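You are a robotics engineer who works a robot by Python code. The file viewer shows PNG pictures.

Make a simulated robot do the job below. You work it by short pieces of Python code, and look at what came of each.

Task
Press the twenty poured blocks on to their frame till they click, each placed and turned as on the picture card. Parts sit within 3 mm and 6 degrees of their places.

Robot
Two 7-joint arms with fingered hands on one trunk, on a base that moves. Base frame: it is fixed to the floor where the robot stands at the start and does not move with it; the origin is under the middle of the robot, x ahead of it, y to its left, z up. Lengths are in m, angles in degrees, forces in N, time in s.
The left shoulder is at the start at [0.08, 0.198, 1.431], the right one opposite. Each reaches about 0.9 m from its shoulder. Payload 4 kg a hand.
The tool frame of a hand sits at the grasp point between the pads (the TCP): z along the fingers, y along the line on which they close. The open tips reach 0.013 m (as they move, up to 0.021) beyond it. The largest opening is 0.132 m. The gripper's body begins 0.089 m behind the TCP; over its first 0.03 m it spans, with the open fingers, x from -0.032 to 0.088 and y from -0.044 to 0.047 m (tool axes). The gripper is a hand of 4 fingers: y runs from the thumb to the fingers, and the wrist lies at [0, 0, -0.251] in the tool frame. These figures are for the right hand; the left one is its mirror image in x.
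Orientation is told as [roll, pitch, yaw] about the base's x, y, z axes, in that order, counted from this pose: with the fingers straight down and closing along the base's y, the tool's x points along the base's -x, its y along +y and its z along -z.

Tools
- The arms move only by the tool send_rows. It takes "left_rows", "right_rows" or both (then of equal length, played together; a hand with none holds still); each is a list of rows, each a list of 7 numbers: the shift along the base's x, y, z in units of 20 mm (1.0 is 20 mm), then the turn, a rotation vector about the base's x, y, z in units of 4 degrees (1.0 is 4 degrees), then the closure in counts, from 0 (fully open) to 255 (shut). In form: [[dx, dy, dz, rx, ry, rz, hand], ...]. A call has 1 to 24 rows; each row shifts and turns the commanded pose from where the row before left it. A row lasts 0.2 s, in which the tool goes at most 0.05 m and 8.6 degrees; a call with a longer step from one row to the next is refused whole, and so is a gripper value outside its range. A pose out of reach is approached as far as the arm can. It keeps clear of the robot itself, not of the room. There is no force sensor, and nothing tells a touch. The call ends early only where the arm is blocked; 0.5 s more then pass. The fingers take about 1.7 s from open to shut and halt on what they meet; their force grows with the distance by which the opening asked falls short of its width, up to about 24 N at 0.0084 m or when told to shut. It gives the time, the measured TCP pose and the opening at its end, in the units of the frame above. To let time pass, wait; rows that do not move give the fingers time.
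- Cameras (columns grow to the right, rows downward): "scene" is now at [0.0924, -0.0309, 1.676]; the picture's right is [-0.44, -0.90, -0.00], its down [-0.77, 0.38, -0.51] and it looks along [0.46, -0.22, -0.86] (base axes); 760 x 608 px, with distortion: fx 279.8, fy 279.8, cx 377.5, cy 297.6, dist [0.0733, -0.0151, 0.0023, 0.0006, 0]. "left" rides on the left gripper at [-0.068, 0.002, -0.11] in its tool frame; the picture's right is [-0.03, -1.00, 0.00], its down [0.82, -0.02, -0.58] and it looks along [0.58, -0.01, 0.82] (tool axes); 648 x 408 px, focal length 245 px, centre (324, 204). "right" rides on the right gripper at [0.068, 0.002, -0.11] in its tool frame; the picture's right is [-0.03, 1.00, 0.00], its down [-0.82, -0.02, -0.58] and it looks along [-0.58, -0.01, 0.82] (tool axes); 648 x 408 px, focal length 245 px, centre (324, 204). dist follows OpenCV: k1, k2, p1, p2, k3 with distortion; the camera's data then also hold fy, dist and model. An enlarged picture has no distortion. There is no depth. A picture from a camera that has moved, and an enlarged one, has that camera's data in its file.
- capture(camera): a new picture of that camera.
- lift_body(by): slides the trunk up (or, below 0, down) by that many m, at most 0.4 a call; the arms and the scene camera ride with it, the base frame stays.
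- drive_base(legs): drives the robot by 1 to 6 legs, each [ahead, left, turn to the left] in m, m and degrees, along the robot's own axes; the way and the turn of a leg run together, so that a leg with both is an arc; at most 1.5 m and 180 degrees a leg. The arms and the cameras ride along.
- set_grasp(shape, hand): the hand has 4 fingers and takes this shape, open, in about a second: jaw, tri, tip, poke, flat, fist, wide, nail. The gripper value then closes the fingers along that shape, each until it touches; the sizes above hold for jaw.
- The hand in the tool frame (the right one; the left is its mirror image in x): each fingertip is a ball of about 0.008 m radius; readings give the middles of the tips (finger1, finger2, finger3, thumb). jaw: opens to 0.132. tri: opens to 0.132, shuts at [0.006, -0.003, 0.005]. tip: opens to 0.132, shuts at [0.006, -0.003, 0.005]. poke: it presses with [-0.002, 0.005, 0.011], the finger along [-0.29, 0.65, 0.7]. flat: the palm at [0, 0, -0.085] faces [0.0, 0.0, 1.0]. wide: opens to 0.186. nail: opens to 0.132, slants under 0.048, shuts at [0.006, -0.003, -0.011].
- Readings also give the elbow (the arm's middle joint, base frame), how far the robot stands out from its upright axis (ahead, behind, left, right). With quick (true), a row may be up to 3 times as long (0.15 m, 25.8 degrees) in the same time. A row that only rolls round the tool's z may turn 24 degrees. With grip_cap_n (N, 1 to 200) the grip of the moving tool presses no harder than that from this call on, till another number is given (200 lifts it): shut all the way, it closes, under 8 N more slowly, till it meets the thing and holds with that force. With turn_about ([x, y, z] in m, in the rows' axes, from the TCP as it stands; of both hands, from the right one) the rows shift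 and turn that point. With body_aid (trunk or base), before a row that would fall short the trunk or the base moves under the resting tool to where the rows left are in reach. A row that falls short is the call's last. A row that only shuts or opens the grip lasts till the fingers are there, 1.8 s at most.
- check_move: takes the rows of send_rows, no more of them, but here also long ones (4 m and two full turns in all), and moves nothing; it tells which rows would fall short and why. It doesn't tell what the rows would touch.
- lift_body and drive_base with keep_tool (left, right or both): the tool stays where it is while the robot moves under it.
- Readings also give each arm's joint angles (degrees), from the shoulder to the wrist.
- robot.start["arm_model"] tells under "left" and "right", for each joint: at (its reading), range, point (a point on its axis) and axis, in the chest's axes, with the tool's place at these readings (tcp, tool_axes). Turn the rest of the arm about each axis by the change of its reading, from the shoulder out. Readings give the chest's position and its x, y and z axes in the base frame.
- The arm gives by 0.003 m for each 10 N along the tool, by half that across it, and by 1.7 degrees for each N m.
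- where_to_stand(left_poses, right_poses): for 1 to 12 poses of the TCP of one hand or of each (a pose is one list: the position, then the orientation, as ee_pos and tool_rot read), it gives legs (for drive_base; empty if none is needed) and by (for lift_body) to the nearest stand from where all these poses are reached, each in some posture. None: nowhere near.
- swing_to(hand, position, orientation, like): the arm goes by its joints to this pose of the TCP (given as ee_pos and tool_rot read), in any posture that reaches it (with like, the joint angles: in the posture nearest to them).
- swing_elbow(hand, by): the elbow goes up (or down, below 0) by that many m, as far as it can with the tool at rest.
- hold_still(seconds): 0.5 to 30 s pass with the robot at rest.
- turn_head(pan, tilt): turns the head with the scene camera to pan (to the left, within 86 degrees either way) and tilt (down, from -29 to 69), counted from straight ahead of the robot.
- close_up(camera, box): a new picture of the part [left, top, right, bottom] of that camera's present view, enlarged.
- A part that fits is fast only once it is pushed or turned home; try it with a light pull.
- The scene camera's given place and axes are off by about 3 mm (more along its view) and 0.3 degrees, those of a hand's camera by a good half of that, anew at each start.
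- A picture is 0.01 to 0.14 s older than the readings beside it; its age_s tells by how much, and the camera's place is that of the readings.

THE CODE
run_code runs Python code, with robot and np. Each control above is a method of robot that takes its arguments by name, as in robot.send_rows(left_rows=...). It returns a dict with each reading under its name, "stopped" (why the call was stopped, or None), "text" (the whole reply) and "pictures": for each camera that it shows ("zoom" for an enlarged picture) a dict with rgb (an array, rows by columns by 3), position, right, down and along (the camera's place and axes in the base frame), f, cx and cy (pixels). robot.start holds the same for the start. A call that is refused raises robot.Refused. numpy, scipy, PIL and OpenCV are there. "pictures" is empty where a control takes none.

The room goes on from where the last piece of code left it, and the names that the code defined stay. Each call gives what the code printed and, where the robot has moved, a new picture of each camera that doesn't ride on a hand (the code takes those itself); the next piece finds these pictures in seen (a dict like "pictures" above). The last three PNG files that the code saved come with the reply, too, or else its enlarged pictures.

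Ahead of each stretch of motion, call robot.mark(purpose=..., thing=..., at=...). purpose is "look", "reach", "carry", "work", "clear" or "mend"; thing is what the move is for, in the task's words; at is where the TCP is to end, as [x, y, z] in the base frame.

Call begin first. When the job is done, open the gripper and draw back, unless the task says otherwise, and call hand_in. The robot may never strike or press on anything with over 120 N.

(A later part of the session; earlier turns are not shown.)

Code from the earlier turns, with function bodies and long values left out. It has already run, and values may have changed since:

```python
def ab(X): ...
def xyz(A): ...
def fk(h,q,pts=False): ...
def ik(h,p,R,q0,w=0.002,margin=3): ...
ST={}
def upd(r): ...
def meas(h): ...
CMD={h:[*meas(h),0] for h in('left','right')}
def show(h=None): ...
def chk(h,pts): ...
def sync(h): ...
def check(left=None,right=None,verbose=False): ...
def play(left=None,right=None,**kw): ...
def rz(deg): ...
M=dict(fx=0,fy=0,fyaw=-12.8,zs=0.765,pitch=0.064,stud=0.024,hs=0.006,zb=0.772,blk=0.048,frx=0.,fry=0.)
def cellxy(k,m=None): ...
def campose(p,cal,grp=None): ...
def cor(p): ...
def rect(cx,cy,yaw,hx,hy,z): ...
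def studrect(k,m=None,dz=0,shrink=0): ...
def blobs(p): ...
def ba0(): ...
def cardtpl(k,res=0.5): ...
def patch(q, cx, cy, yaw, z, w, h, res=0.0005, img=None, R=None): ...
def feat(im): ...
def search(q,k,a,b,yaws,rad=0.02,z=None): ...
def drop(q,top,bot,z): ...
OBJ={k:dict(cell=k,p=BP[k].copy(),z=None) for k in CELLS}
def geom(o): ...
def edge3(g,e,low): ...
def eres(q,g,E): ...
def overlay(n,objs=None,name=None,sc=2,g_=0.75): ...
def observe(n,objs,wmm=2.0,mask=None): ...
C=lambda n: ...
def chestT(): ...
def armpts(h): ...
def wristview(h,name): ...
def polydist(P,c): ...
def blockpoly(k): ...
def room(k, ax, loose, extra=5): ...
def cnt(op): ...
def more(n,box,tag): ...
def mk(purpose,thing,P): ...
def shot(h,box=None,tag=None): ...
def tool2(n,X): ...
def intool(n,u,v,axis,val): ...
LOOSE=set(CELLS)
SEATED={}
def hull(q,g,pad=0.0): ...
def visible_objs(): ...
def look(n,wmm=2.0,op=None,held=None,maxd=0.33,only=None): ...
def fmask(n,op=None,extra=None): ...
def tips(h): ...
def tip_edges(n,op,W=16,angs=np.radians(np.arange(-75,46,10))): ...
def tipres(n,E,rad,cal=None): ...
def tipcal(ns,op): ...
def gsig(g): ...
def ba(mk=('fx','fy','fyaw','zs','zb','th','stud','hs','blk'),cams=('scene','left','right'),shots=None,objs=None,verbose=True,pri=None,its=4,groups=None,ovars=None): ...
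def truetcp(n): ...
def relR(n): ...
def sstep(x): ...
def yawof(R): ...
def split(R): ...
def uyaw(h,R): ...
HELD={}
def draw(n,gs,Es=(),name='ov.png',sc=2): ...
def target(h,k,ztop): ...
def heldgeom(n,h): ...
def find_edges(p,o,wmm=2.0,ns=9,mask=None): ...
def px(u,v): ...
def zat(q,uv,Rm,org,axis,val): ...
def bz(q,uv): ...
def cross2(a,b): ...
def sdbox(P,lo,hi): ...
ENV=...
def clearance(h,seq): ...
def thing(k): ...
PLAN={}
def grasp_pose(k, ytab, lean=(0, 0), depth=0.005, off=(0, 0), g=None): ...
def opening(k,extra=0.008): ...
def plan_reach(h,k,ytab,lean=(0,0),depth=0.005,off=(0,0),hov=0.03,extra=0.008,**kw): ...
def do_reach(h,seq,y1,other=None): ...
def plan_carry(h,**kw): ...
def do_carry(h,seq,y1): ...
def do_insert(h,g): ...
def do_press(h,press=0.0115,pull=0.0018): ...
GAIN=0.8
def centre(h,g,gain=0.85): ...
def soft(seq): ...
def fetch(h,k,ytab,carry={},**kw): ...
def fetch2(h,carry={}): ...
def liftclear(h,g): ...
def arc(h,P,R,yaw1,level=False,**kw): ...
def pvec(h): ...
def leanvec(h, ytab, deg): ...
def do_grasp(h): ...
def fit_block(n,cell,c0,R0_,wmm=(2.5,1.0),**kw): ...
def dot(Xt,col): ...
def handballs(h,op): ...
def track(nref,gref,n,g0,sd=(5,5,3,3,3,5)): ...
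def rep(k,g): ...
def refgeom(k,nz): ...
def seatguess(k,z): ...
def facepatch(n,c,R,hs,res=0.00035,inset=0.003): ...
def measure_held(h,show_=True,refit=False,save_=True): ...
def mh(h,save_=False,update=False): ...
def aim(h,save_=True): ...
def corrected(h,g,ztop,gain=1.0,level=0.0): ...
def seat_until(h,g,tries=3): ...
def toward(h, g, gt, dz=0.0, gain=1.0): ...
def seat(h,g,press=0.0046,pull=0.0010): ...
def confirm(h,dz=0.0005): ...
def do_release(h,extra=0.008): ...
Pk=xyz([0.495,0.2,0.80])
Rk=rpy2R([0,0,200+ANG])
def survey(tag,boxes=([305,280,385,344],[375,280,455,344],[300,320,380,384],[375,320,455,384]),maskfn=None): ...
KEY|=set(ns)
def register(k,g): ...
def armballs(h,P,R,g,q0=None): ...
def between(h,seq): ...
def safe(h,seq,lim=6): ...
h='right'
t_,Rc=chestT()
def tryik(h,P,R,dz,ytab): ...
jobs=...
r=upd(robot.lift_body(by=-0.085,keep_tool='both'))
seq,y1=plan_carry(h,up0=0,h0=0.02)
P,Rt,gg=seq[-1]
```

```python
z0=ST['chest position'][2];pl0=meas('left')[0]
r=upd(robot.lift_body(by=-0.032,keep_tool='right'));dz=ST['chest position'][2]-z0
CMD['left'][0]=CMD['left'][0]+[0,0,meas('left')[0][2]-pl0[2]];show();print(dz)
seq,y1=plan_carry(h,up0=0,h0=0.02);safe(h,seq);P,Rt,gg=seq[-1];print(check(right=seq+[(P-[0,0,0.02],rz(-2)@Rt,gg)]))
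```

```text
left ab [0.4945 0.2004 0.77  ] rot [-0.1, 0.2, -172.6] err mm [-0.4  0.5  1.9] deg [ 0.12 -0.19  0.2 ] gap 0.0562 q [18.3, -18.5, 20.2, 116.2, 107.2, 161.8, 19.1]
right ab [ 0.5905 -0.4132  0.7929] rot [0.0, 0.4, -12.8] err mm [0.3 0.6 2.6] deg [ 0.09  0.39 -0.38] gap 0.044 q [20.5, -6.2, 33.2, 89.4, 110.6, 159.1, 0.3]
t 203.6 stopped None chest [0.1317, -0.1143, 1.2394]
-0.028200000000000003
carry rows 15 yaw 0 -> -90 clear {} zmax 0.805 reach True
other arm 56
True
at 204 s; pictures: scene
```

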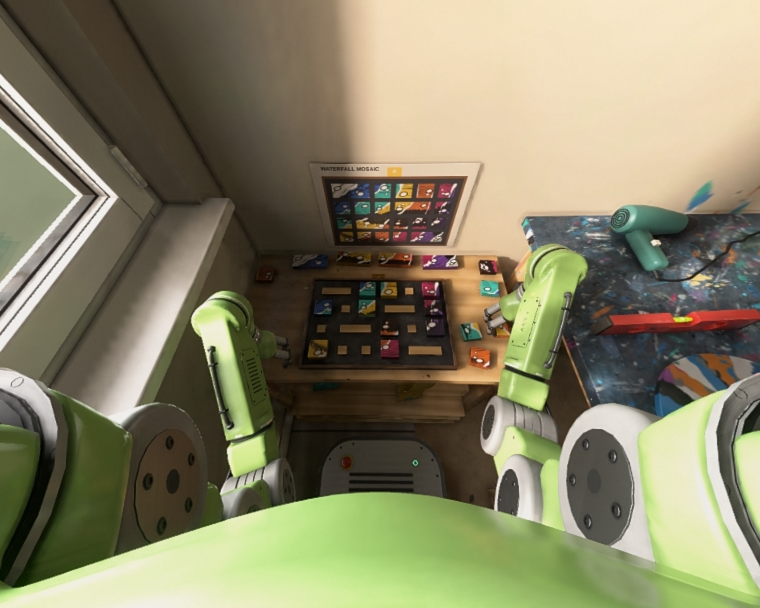

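```python
do_carry(h,soft(seq),y1);show();g,n=mh(h,update=True);print(seat(h,g))
```

```text
left ab [0.4944 0.2005 0.7697] rot [-0.1, 0.2, -172.6] err mm [-0.5  0.6  1.6] deg [ 0.12 -0.19  0.2 ] gap 0.0562 q [18.2, -18.5, 20.2, 116.2, 107.1, 161.8, 19.2]
right ab [0.5336 0.02   0.7809] rot [-0.2, 0.2, -103.7] err mm [-0.4  1.2  0.9] deg [ 0.24  0.15 -0.49] gap 0.044 q [-44.8, 11.8, 11.5, 92.2, 114.9, 154.6, 160.4]
t 207.2 stopped None chest [0.1305, -0.1152, 1.2388]
r131 refs 11 inl 0.95 match 0.98 tcp-cmd [0.6 1.3 1.2] ab [0.28 1.57] z 781.92 tilt(a,b axes) [-0.09  0.19] yaw -0.55 in hand [-0.5 -0.3 -0.7]
r132 refs 10 inl 0.87 match 0.96 tcp-cmd [0.3 0.7 2.2] ab [-0.17 -0.26] z 771.13 tilt(a,b axes) [-0.22 -0.27] yaw 0.04 in hand [-0.5 -0.3 -0.6]
r133 refs 10 inl 0.89 match 0.97 tcp-cmd [0.5 1.  3. ] ab [0.09 0.21] z 769.08 tilt(a,b axes) [-0.18  0.02] yaw 0.02 in hand [-0.5 -0.4 -0.8]
block at 769.08 (due 769.03), was 2.05 above
r134 refs 10 inl 0.89 match 0.97 tcp-cmd [0.3 0.9 1.3] ab [0.1  0.17] z 769.06 tilt(a,b axes) [-0.22  0.01] yaw 0.04 in hand [-0.4 -0.2 -0.6]
r4c2 pull stretch 0.95 mm, block rose -0.02, slid 0.03 HOLDS
True
at 211 s; pictures: scene, ov1.png, ov2.png
```

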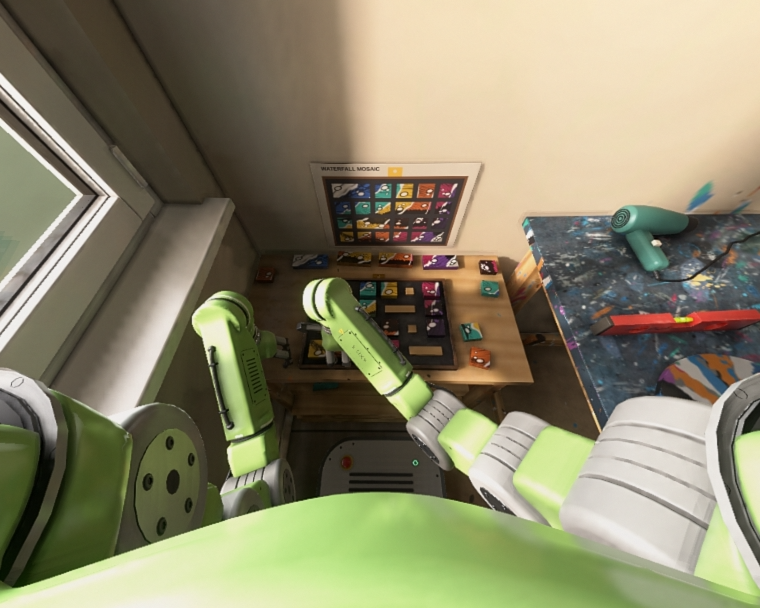

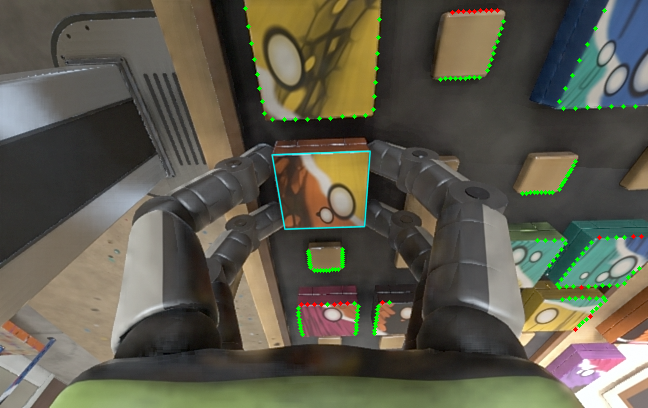

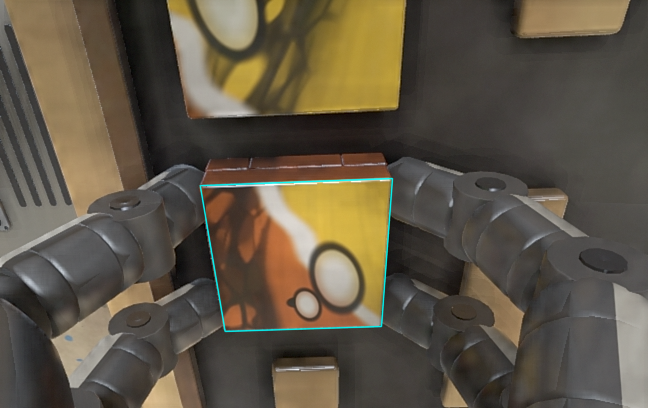

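```python
def do_release(h,extra=0.008):
    k=HELD[h]['k'];P,Rt,gg=CMD[h];mk('clear',thing(k),P);d0=HELD[h]['dz']
    play(**{h:[(P,Rt,cnt(opening(k,extra)))]})
    SEATED.pop(k,None);g0=HELD[h]['seat'];g,n=mh(h);SEATED[k]=True;sp=HELD[h]['dz']-d0
    print('let go: block moved',((g[0]-g0[0])*1000).round(2),'arm sprang up %.2f'%sp)
    LAST[h]=HELD.pop(h);return sp
LAST={}
sp=do_release(h,extra=0.006)
seq,y1=plan_reach(h,'r4c3',-104,extra=0.006);safe(h,seq)
```

```text
r135 refs 10 inl 0.87 match 0.97 tcp-cmd [-0.1 -0.1  1.1] ab [0.11 0.23] z 768.99 tilt(a,b axes) [-0.17 -0.03] yaw 0.02 in hand [ 0.7 -0.  -0.7]
let go: block moved [ 0.02  0.02 -0.09] arm sprang up -0.21
r4c3 rows 11 clear {} zmax 0.807 reach True
other arm 57
at 212 s; pictures: scene, 692_zoom.png
```

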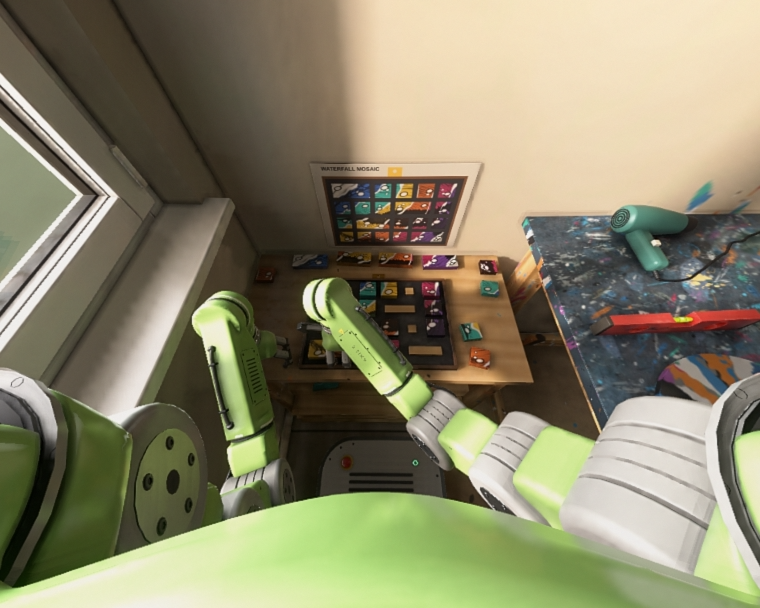

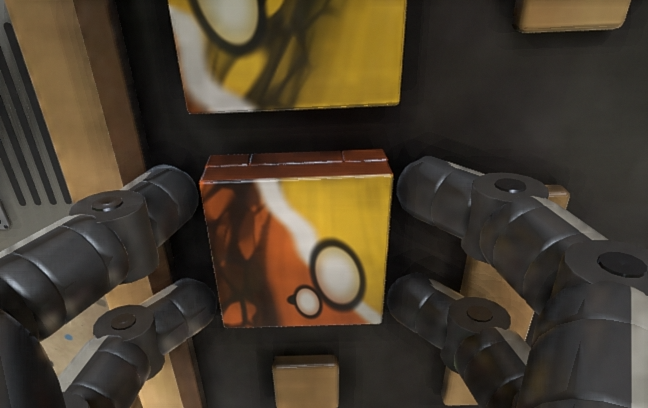

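```python
do_reach(h,soft(seq),y1);g=fetch2(h);print(seat(h,g,pull=0.0012))
```

```text
r136 r4c3 refs 3 grp [0.9 0.3 0.3] block shift [ 0.04 -0.03 -0.   -0.09] inl 0.93 of 75 tcp-cmd [ 1.4 -0.7  2.8] yaw err -0.47
gap 0.0444 read-cmd [-0.5  0.4  2.1]
r137 refs 1 in hand [-0.4 -0.5 -0.1] moved by [-0.9 -0.   0.1  0.3] inl 0.75
carry rows 10 yaw -104 -> -90 clear {} zmax 0.805 reach True
other arm 113
r138 refs 8 inl 0.96 match 0.95 tcp-cmd [-0.1  0.6  1.4] ab [-0.2   0.77] z 781.94 tilt(a,b axes) [0.22 0.12] yaw -0.74 in hand [-0.2 -0.5 -0.7]
r139 refs 8 inl 0.96 match 0.95 tcp-cmd [0.5 0.5 3.7] ab [0.57 0.12] z 773.10 tilt(a,b axes) [ 0.07 -0.12] yaw 0.11 in hand [-0.3 -0.5 -1.2]
did not go on
r140 refs 8 inl 0.96 match 0.95 tcp-cmd [0.5 0.5 3.7] ab [0.57 0.12] z 773.10 tilt(a,b axes) [ 0.06 -0.13] yaw 0.10 in hand [-0.3 -0.5 -1.2]
False
at 222 s; pictures: scene, ov0.png, ov1.png, ov2.png
```

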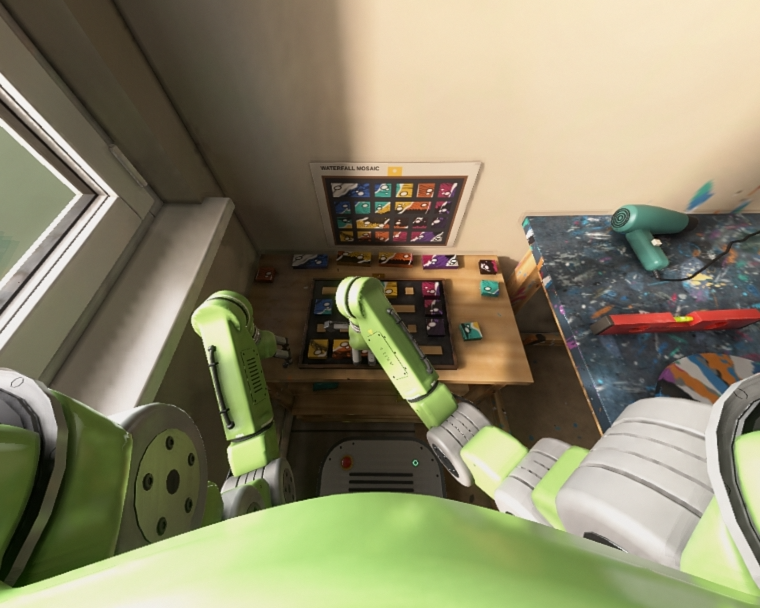

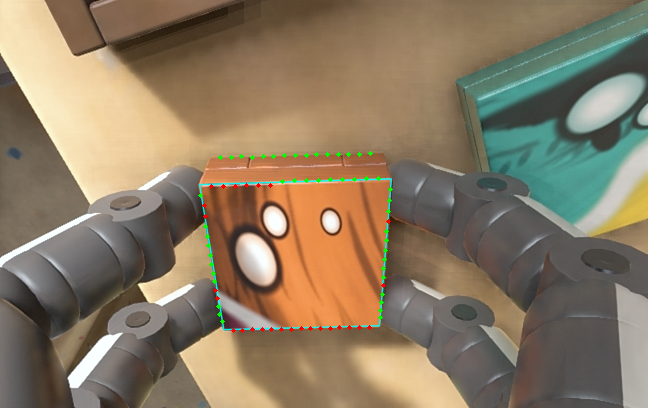

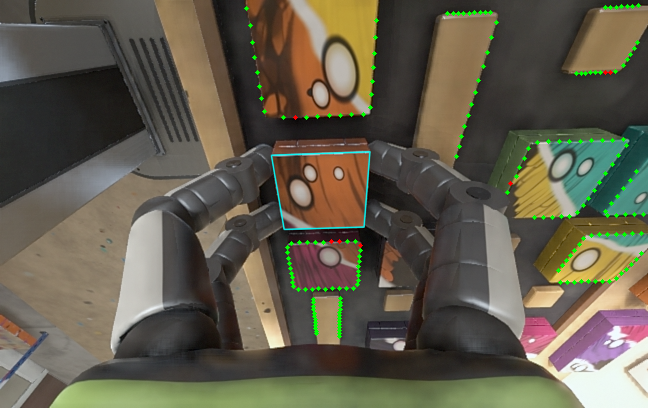

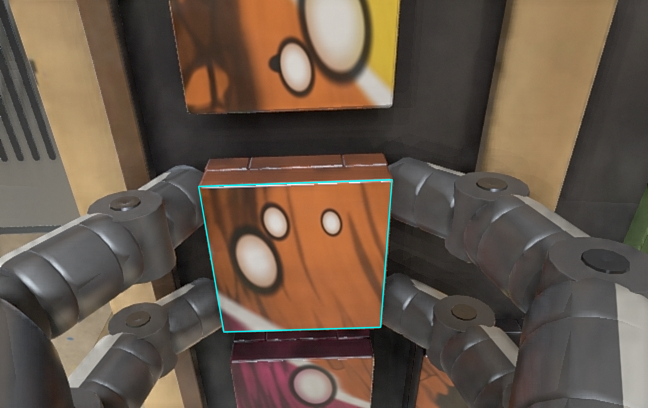

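```python
g,n=mh(h);P,Rt=corrected(h,g,M['zseat'],0.8);P[2]=CMD[h][0][2]-0.0025;gg=CMD[h][2];mk('work',thing('r4c3'),P)
play(right=[((CMD[h][0]+P)/2,Rt,gg),(P,Rt,gg)]);g,n=mh(h,save_=True);show(h)
```

```text
r141 refs 8 inl 0.96 match 0.95 tcp-cmd [0.5 0.5 3.7] ab [0.57 0.12] z 773.10 tilt(a,b axes) [ 0.06 -0.13] yaw 0.11 in hand [-0.3 -0.5 -1.2]
r142 refs 8 inl 0.97 match 0.95 tcp-cmd [0.5 0.4 2.4] ab [ 0.18 -0.05] z 768.97 tilt(a,b axes) [ 0.08 -0.15] yaw 0.04 in hand [-0.3 -0.5 -0.9]
right ab [ 0.5329 -0.0459  0.7688] rot [0.3, 0.0, -103.0] err mm [-1.3  0.4  3.1] deg [ 0.1  -0.24 -0.46] gap 0.0445 q [-38.1, -1.2, 21.5, 94.7, 116.4, 152.3, 154.9]
t 222.5 stopped None chest [0.1317, -0.1157, 1.2376]
at 223 s; pictures: scene, ov1.png, ov2.png
```

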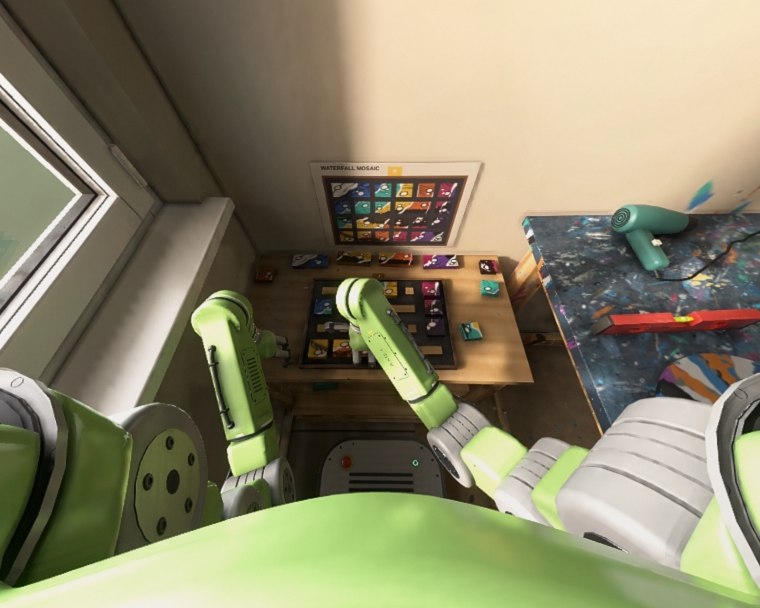

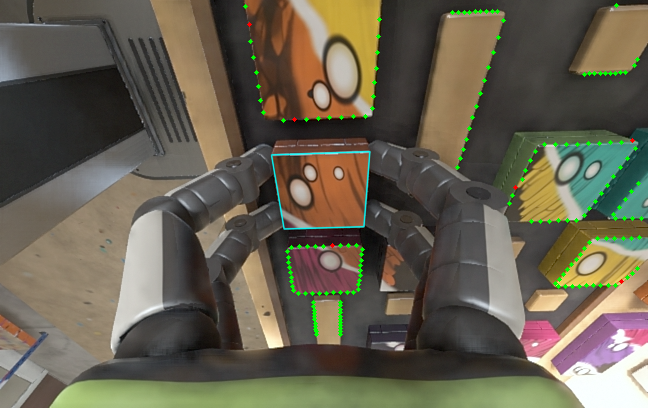

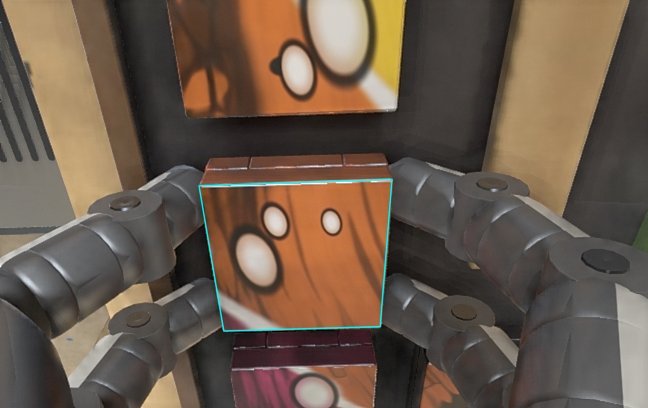

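```python
def finish(h,g,free,press=0.0046,pull=0.0012):
    H=HELD[h];k=H['k'];gg=CMD[h][2];v=pvec(h)
    P,Rt=corrected(h,g,M['zseat'],0.7,level=0.5);P[2]+=(H['dz']-free)*1e-3;mk('work',thing(k),P)
    play(**{h:[(P+v*press*s,Rt,gg) for s in (-0.45,-1,-1,-1,-0.65,-0.38,-0.2)]})
    g2,n=mh(h);H['seat']=g2;print('block at %.2f (due %.2f), was %.2f above'%(g2[0][2]*1000,M['zseat']*1000,(g[0][2]-g2[0][2])*1000))
    if g2[0][2]>M['zseat']+0.0008: print('too high');return False
    up=(H['dz']-free)*1e-3+pull+0.0001;P=CMD[h][0].copy()
    play(**{h:[(P+v*up*s,Rt,gg) for s in (0.4,0.75,1.0)]})
    g,n=mh(h,save_=True);lag=free-H['dz'];rise=(g[0][2]-g2[0][2])*1000;slid=np.linalg.norm((g[0]-g2[0])[:2])*1000
    held=rise<0.2 and slid<0.2 and lag>0.7;H['last']=(g,lag,rise)
    print(k,'pull stretch %.2f mm, block rose %.2f, slid %.2f'%(lag,rise,slid),'HOLDS' if held else 'LOOSE' if rise>0.5 else 'NOT SURE')
    if held: register(k,g)
    return held
def seat(h,g,press=0.0046,pull=0.0012):
    H=HELD[h];k=H['k'];hov=H['dz']
    assert H['q'][0]>0.5 and H['q'][1]>0.6 and H['q'][2]<5,'measure doubtful'
    if H['q'][2]>2.5: g=centre(h,g)
    P,Rt=corrected(h,g,M['zseat']+0.0006,GAIN,level=0.7);mk('work',thing(k),P);p0=CMD[h][0];gg=CMD[h][2]
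    play(**{h:[(np.r_[P[:2],p0[2]+(P[2]-p0[2])*s],Rt,gg) for s in (0.08,0.38,0.75,1.0)]})
    g,n=mh(h);KEY.add(n);gap=g[0][2]-M['zseat'];free=H['dz']
    if gap>0.0055: print('did not go on');mh(h,True);return False
    if gap>0.003 or gap<0.0003: free=min(free,hov+0.7)
    return finish(h,g,free,press,pull)
print(finish(h,g,1.8))
```

```text
r143 refs 8 inl 0.96 match 0.95 tcp-cmd [0.1 0.1 1.7] ab [-0.13 -0.38] z 768.17 tilt(a,b axes) [0.03 0.01] yaw 0.05 in hand [-0.3 -0.3 -1. ]
block at 768.17 (due 769.03), was 0.79 above
r144 refs 8 inl 0.96 match 0.95 tcp-cmd [-0.  -0.   0.7] ab [-0.12 -0.39] z 768.18 tilt(a,b axes) [ 0.01 -0.  ] yaw 0.06 in hand [-0.1 -0.2 -0.8]
r4c3 pull stretch 1.11 mm, block rose 0.01, slid 0.02 HOLDS
True
at 225 s; pictures: scene, ov1.png, ov2.png
```

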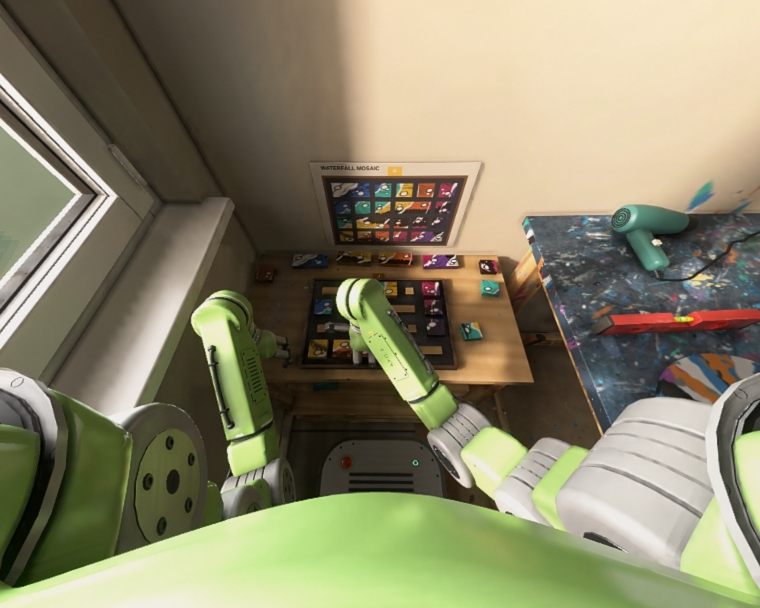

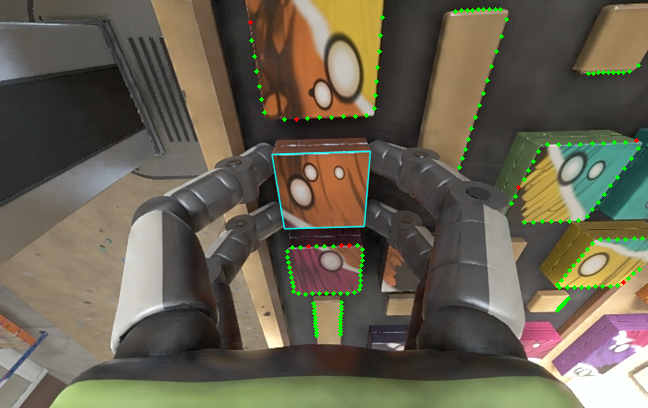

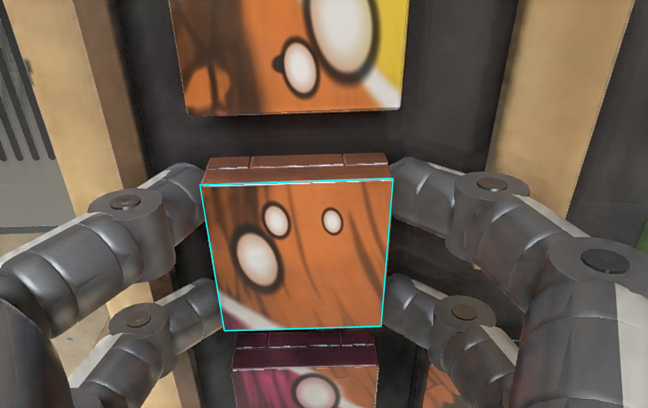

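```python
do_release(h)
g=fetch(h,'r2c2',-98.6,carry=dict(y=90));print(seat(h,g))
```

```text
r145 refs 8 inl 0.96 match 0.95 tcp-cmd [0.1 0.2 1.8] ab [-0.12 -0.31] z 768.17 tilt(a,b axes) [ 0.01 -0.12] yaw 0.11 in hand [-0.3 -0.3  0.3]
let go: block moved [0.02 0.06 0.  ] arm sprang up 1.15
r2c2 rows 13 clear {} zmax 0.807 reach True
other arm 113
r146 r2c2 refs 3 grp [ 1.1  0.4 -0.3] block shift [ 0.05  0.01 -0.    0.27] inl 0.87 of 75 tcp-cmd [-0.5 -1.1  2.2] yaw err -0.49
gap 0.0446 read-cmd [-2.   0.6  2.3]
r147 refs 2 in hand [-0.6 -1.2 -0. ] moved by [-1.5 -0.1  0.  -0. ] inl 0.92
carry rows 27 yaw -98 -> 90 clear {} zmax 0.805 reach True
other arm 123
r148 refs 8 inl 0.88 match 0.90 tcp-cmd [-0.  -0.7  1.5] ab [ 0.07 -1.35] z 782.08 tilt(a,b axes) [0.05 0.41] yaw -0.90 in hand [ 0.1 -1.1 -0.5]
r149 refs 8 inl 0.87 match 0.89 tcp-cmd [-0.2 -0.6  1.8] ab [-0.13 -0.14] z 769.88 tilt(a,b axes) [0.02 0.11] yaw 0.07 in hand [ 0.  -1.2 -0.5]
r150 refs 8 inl 0.88 match 0.90 tcp-cmd [-0.2 -0.8  2.6] ab [ 0.15 -0.14] z 768.82 tilt(a,b axes) [0.14 0.11] yaw 0.07 in hand [-0.2 -1.3 -0.4]
block at 768.82 (due 769.03), was 1.06 above
r151 refs 8 inl 0.90 match 0.89 tcp-cmd [-0.2 -0.8  0.7] ab [ 0.17 -0.14] z 768.85 tilt(a,b axes) [0.13 0.12] yaw 0.08 in hand [-0.1 -1.4 -0.2]
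r2c2 pull stretch 1.08 mm, block rose 0.03, slid 0.02 HOLDS
True
at 243 s; pictures: scene, ov0.png, ov1.png, ov2.png
```

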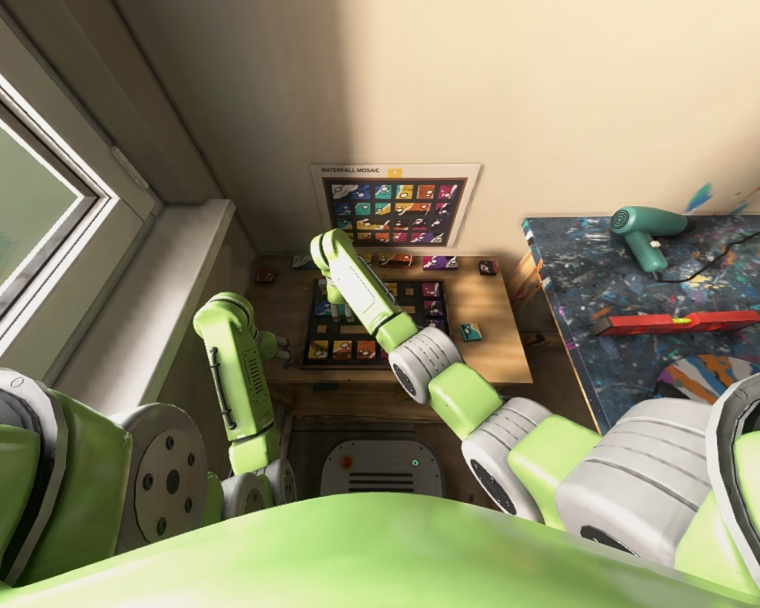

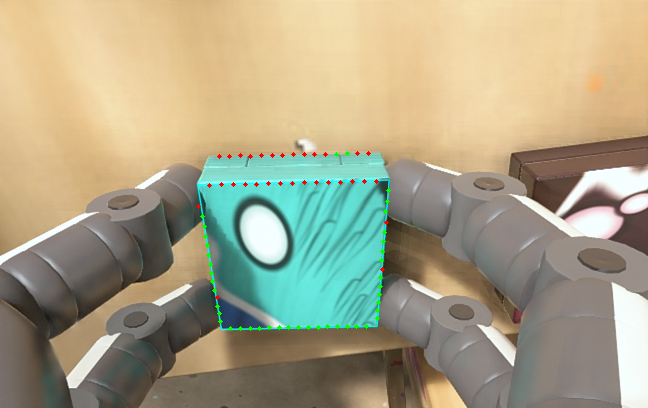

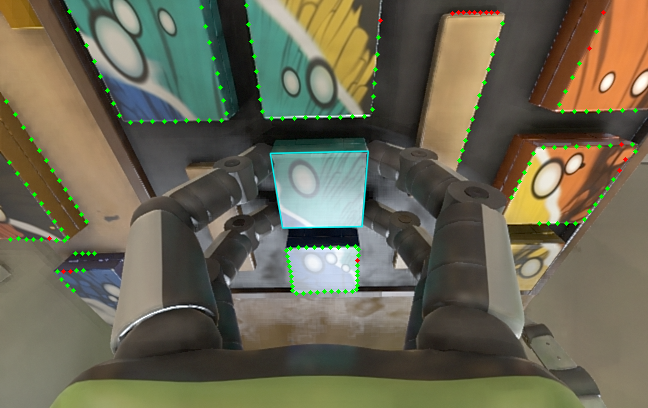

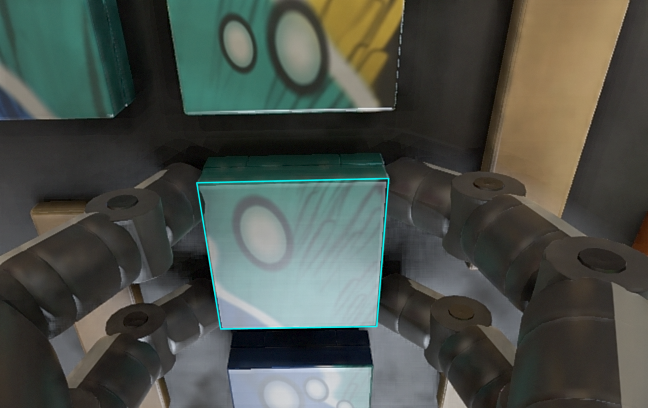

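```python
do_release(h);CMD[h][0]=CMD[h][0]+[0,0,0.0012];CMD[h][1]=rz(-0.45)@CMD[h][1]
g=fetch(h,'r3c1',97);print(seat(h,g))
```

```text
r152 refs 8 inl 0.89 match 0.90 tcp-cmd [-1.1 -1.2  1.9] ab [ 0.21 -0.05] z 768.65 tilt(a,b axes) [0.14 0.18] yaw 0.09 in hand [-0.8 -2.1  1.1]
let go: block moved [ 0.08  0.08 -0.16] arm sprang up 1.13
r3c1 rows 11 clear {} zmax 0.808 reach True
other arm 121
r153 r3c1 refs 5 grp [ 0.7 -0.3  0.7] block shift [-0.05  0.14 -0.01  0.39] inl 0.95 of 75 tcp-cmd [-1.8 -2.   1.5] yaw err -0.16
gap 0.0439 read-cmd [-0.5 -0.5  1.4]
r154 refs 1 in hand [-0.9 -0.2 -0.1] moved by [0.5 0.9 0.1 0.2] inl 0.76
carry rows 16 yaw 97 -> 0 clear {} zmax 0.806 reach True
other arm 32
r155 refs 7 inl 0.71 match 0.95 tcp-cmd [-2.1 -1.2  0.6] ab [-2.45 -1.73] z 781.82 tilt(a,b axes) [-0.13 -0.06] yaw 0.59 in hand [-0.2 -0.4 -1.2]
r156 refs 8 inl 0.90 match 0.95 tcp-cmd [-1.4 -0.8  0.4] ab [0.29 0.25] z 778.68 tilt(a,b axes) [-0.38 -0.35] yaw -0.09 in hand [-0.3 -0.4 -1.1]
r157 refs 8 inl 0.90 match 0.94 tcp-cmd [-1.4 -0.3  1.1] ab [0.06 0.51] z 770.25 tilt(a,b axes) [-0.13 -0.38] yaw -0.07 in hand [-0.4 -0.4 -1. ]
r158 refs 9 inl 0.90 match 0.94 tcp-cmd [-0.9 -0.1  1.7] ab [0.21 0.16] z 769.22 tilt(a,b axes) [-0.15  0.04] yaw -0.11 in hand [-0.2 -0.6 -1.5]
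block at 769.22 (due 769.03), was 1.03 above
r159 refs 9 inl 0.90 match 0.94 tcp-cmd [-1.  -0.2  0. ] ab [0.2  0.15] z 769.25 tilt(a,b axes) [-0.13  0.05] yaw -0.10 in hand [-0.2 -0.6 -1.3]
r3c1 pull stretch 1.07 mm, block rose 0.03, slid 0.02 HOLDS
True
at 257 s; pictures: scene, ov0.png, ov1.png, ov2.png
```

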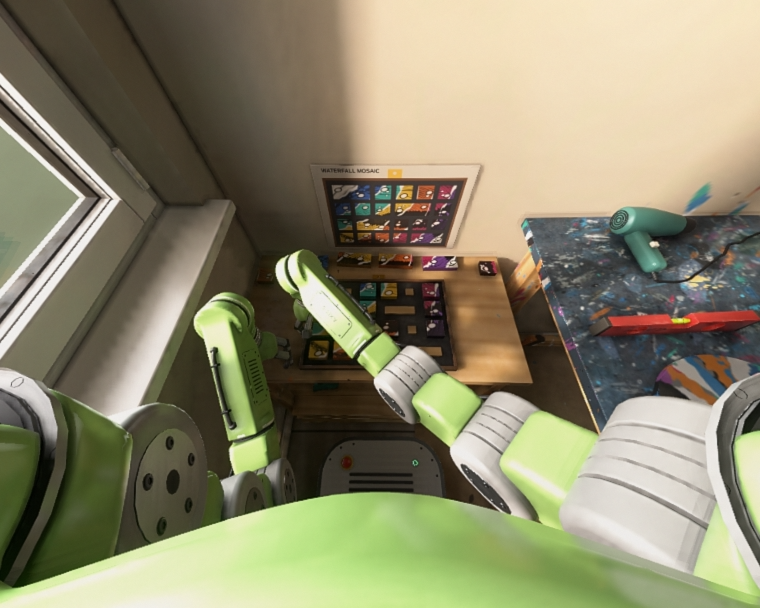

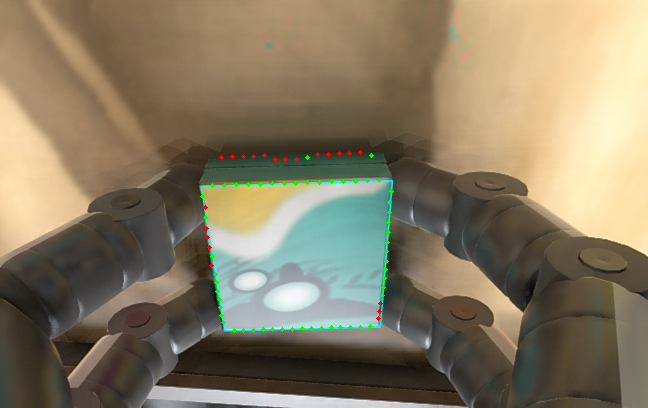

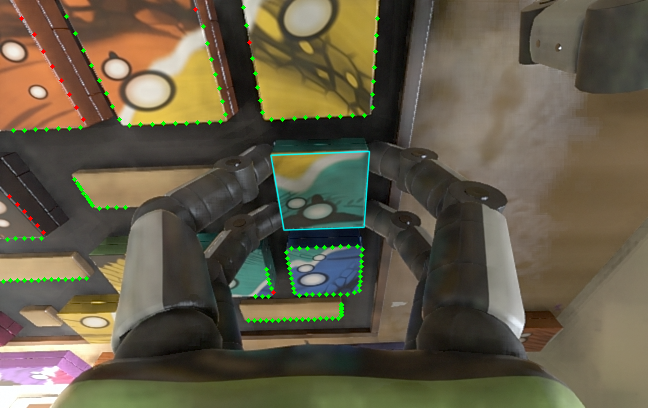

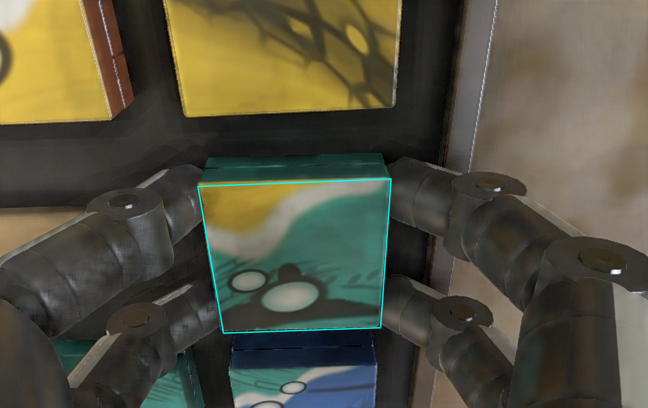

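```python
import inspect
show()
print(HELD.keys(), {h:(list(HELD[h].keys()) if HELD[h] else None) for h in HELD})
print(LOOSE)
```

```text
left ab [0.495  0.2003 0.7693] rot [-0.1, 0.2, -172.6] err mm [0.1 0.3 1.2] deg [ 0.12 -0.19  0.2 ] gap 0.0562 q [18.2, -12.6, 9.1, 122.0, 105.3, 163.9, 17.4]
right ab [0.5982 0.0824 0.768 ] rot [0.2, 0.8, -13.4] err mm [-0.9 -0.9  0.1] deg [-0.04  0.38 -0.03] gap 0.044 q [-44.6, 22.6, 23.2, 55.4, 136.3, 126.4, 90.9]
t 256.7 stopped None chest [0.1321, -0.115, 1.2438]
dict_keys(['right']) {'right': ['k', 't', 'R', 'dz', 'q', 'now', 'seat', 'last']}
{'r1c5', 'r4c56', 'r3c23', 'r3c5', 'r2c45', 'r1c12'}
at 257 s; pictures: none, as the robot has not moved
```

```python
sp=do_release('right')
ln,d=leanvec('right',-2.4,8)
print(ln,d)
seq,y1=plan_reach('right','r3c5',-2.4,lean=ln,tl=(0,0.6))
print(between('right',seq))
print([ (ab(s[0]).round(3).tolist()) for s in seq])
print(ENV)
```

```text
r160 refs 9 inl 0.92 match 0.94 tcp-cmd [-2.1 -0.2  0.4] ab [ 0.06 -0.  ] z 769.58 tilt(a,b axes) [0.02 0.17] yaw 0.04 in hand [-1.1 -0.5 -1.3]
let go: block moved [-0.18 -0.13  0.36] arm sprang up 0.38
[-7.993  0.335] [-0.9991  0.0419]
r3c5 rows 16 clear {'bench': 13, 'apron': 19} zmax 0.808 reach True
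33
[[0.599, 0.083, 0.78], [0.608, 0.064, 0.792], [0.624, 0.026, 0.799], [0.641, -0.013, 0.803], [0.658, -0.052, 0.805], [0.675, -0.091, 0.807], [0.692, -0.13, 0.808], [0.709, -0.169, 0.808], [0.726, -0.208, 0.808], [0.743, -0.247, 0.807], [0.76, -0.286, 0.806], [0.777, -0.324, 0.804], [0.795, -0.363, 0.801], [0.811, -0.401, 0.797], [0.821, -0.423, 0.793], [0.825, -0.432, 0.787]]
{'back wall': ([0.902, -2, 0], [2, 2, 3]), 'left wall': ([-1, 0.342, 0], [2, 1, 1.02]), 'sill': ([-1, 0.284, 0.975], [0.84, 1, 1.02]), 'bench': ([-0.2, -2, 0.863], [0.9, -0.501, 0.905]), 'apron': ([-0.2, -2, 0.74], [0.9, -0.515, 0.9])}
at 258 s; pictures: scene, 801_zoom.png
```

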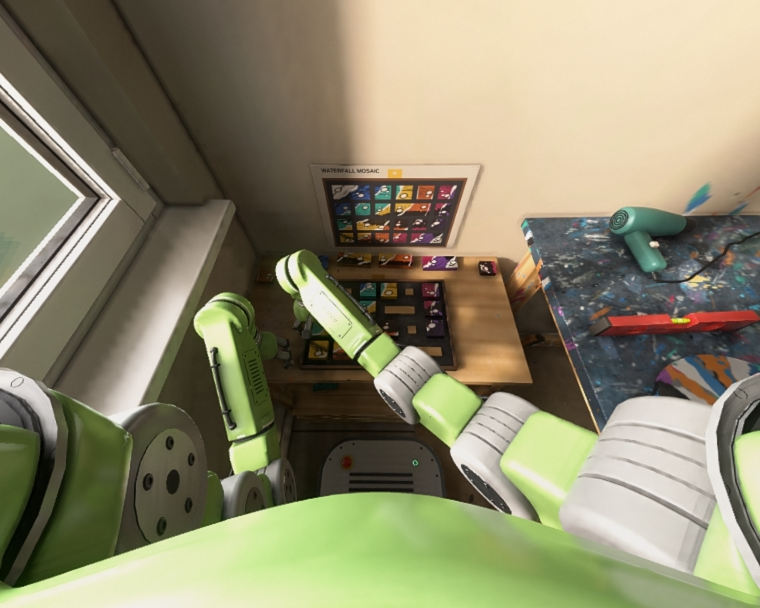

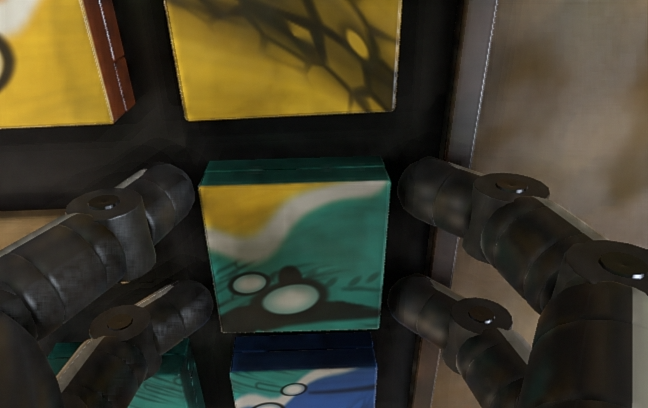

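```python
seq,y1=plan_reach('right','r3c5',-2.4,lean=ln,tl=(0,0.6),up0=0.016)
safe('right',seq);do_reach('right',soft(seq),y1)
print(aim('right'));show('right')
```

```text
r3c5 rows 16 clear {'bench': 13, 'apron': 19} zmax 0.810 reach True
other arm 33
r161 r3c5 refs 2 grp [-0.2 -0.3  0. ] block shift [ 0.01  0.02 -0.    0.04] inl 0.97 of 75 tcp-cmd [-1.7 -1.2  1. ] yaw err -0.03
True
right ab [ 0.824  -0.4325  0.7889] rot [-0.2, -7.9, -15.3] err mm [-0.8  0.   1.9] deg [-0.17  0.15 -0.09] gap 0.0562 q [15.2, 39.7, 16.4, 37.7, 149.3, 104.1, 44.9]
t 262.8 stopped None chest [0.1326, -0.1165, 1.2443]
at 263 s; pictures: scene, ov0.png
```

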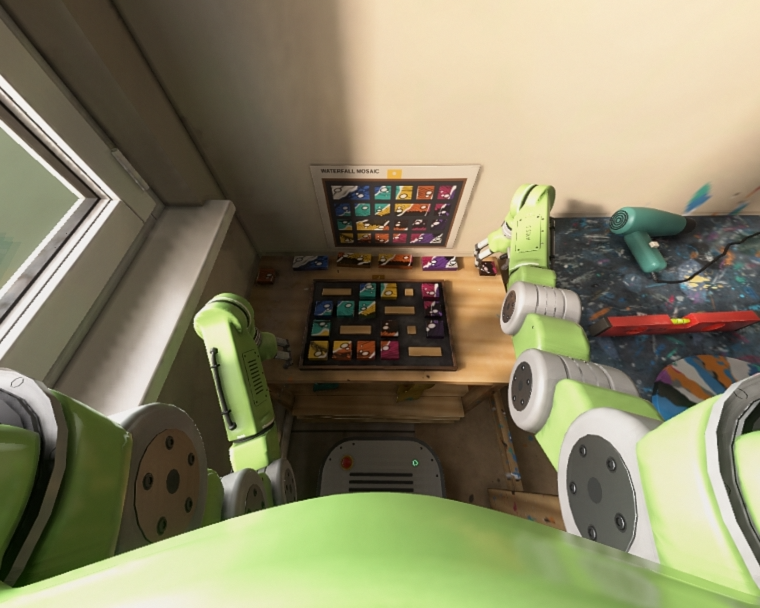

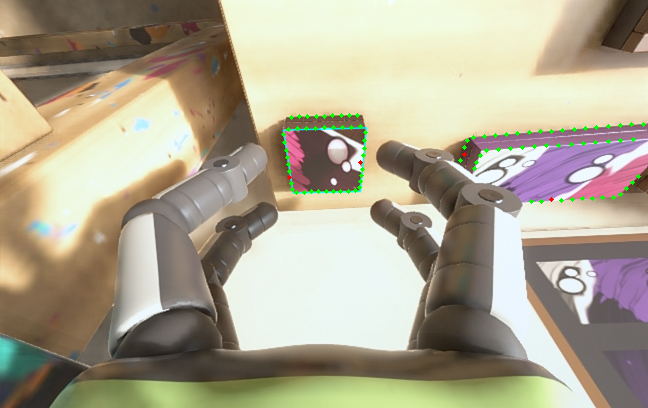

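```python
h='right';pl=PLAN[h];pl['P'][:2]=pl['Ptrue'][:2]+(pl['P']-pl['Ptrue'])[:2]*0.7
do_grasp(h)
seq,y1=plan_carry(h,level=True,rot=(0.15,0.95))
print([ (ab(s[0]).round(3).tolist()) for s in seq])
safe(h,seq)
```

```text
gap 0.0442 read-cmd [-1.   0.6  1.3]
r162 refs 1 in hand [-1.5  0.2  0.1] moved by [ 0.8 -0.2  0.  -0. ] inl 0.95
carry rows 16 yaw -2 -> -90 clear {'bench': 22, 'apron': 22} zmax 0.806 reach True
[[0.826, -0.431, 0.769], [0.814, -0.418, 0.786], [0.788, -0.388, 0.796], [0.768, -0.366, 0.8], [0.752, -0.347, 0.803], [0.736, -0.329, 0.804], [0.722, -0.313, 0.805], [0.708, -0.297, 0.806], [0.694, -0.281, 0.806], [0.679, -0.265, 0.806], [0.665, -0.248, 0.805], [0.65, -0.231, 0.804], [0.633, -0.212, 0.803], [0.613, -0.19, 0.8], [0.598, -0.172, 0.792], [0.598, -0.172, 0.78]]
other arm 229
at 265 s; pictures: scene, ov0.png
```

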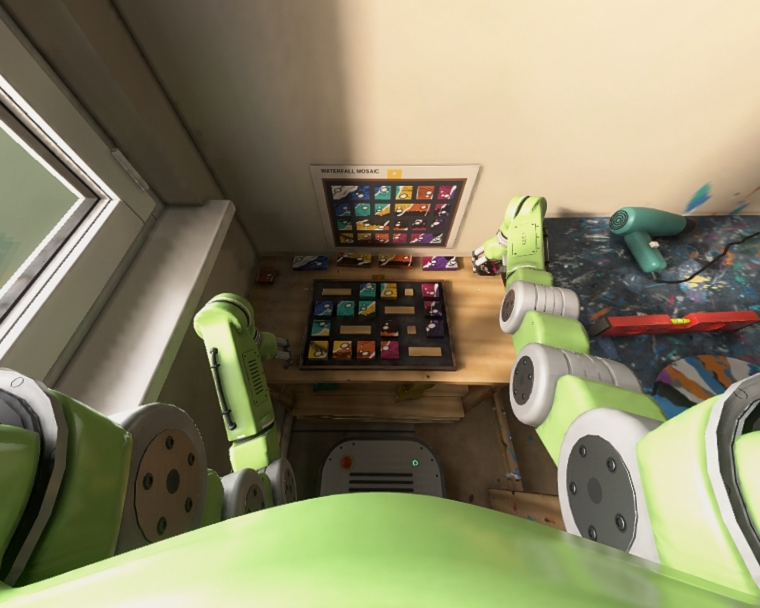

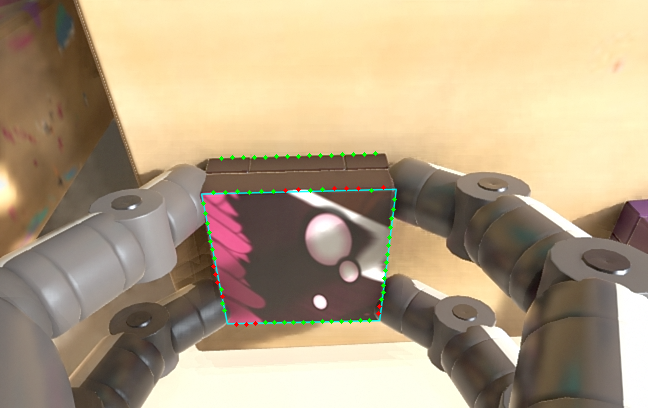

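```python
do_carry(h,soft(seq),y1)
g,n=mh(h,save_=True,update=True);show(h)
```

```text
r163 refs 6 inl 0.97 match 0.97 tcp-cmd [-1.7  1.1  0.3] ab [-1.97  0.78] z 780.36 tilt(a,b axes) [-0.11 -0.29] yaw 0.11 in hand [-1.4  0.1  0.1]
right ab [ 0.5957 -0.1716  0.7806] rot [0.2, -7.7, -102.9] err mm [-2.   1.1  0.6] deg [ 0.25 -0.26 -0.15] gap 0.0441 q [-21.5, -9.3, 40.5, 79.9, 110.5, 150.2, 136.9]
t 269.1 stopped None chest [0.1322, -0.1158, 1.2439]
at 269 s; pictures: scene, ov1.png, ov2.png
```

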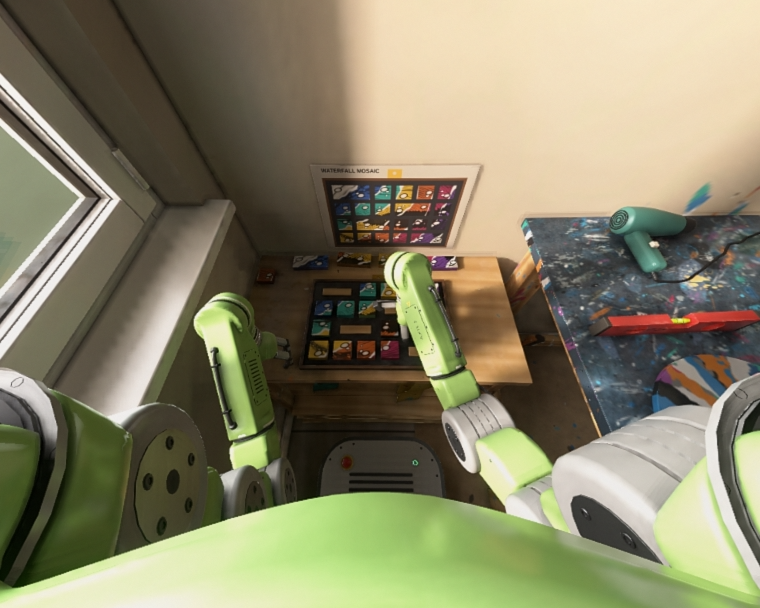

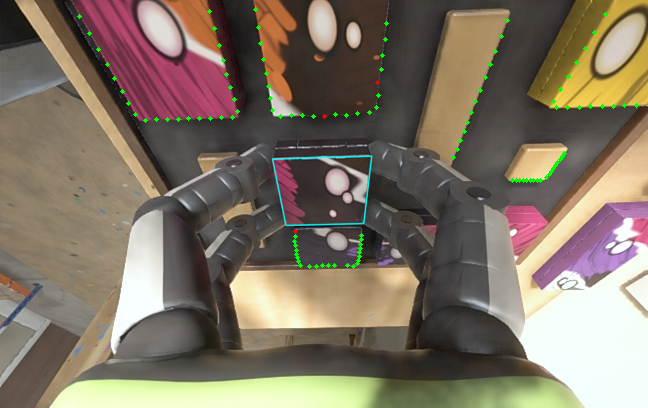

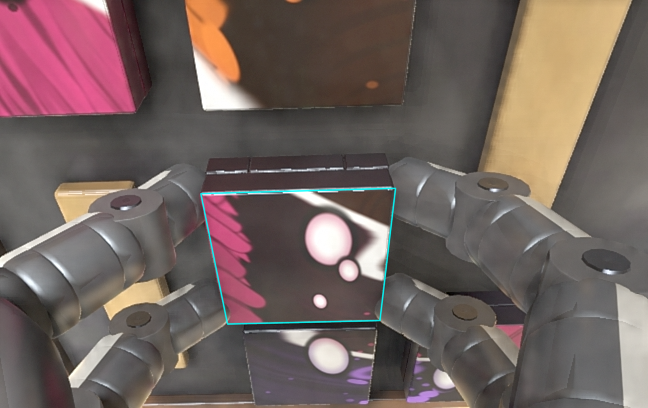

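```python
ok_=seat(h,g);print(ok_)
```

```text
r164 refs 6 inl 0.92 match 0.97 tcp-cmd [-0.9  0.3  1.2] ab [ 0.5 -0.5] z 770.37 tilt(a,b axes) [-0.18 -0.32] yaw 0.18 in hand [-1.4  0.   0.2]
r165 refs 7 inl 0.82 match 0.97 tcp-cmd [-0.6  0.4  1.4] ab [ 0.14 -0.13] z 768.86 tilt(a,b axes) [-0.2  -0.03] yaw 0.06 in hand [-1.6 -0.2 -0.2]
block at 768.86 (due 769.03), was 1.51 above
r166 refs 7 inl 0.83 match 0.97 tcp-cmd [-0.8  0.4  0.1] ab [ 0.11 -0.11] z 768.86 tilt(a,b axes) [-0.17 -0.  ] yaw 0.03 in hand [-1.6 -0.1 -0. ]
r3c5 pull stretch 1.07 mm, block rose 0.00, slid 0.04 HOLDS
True
at 273 s; pictures: scene, ov1.png, ov2.png
```

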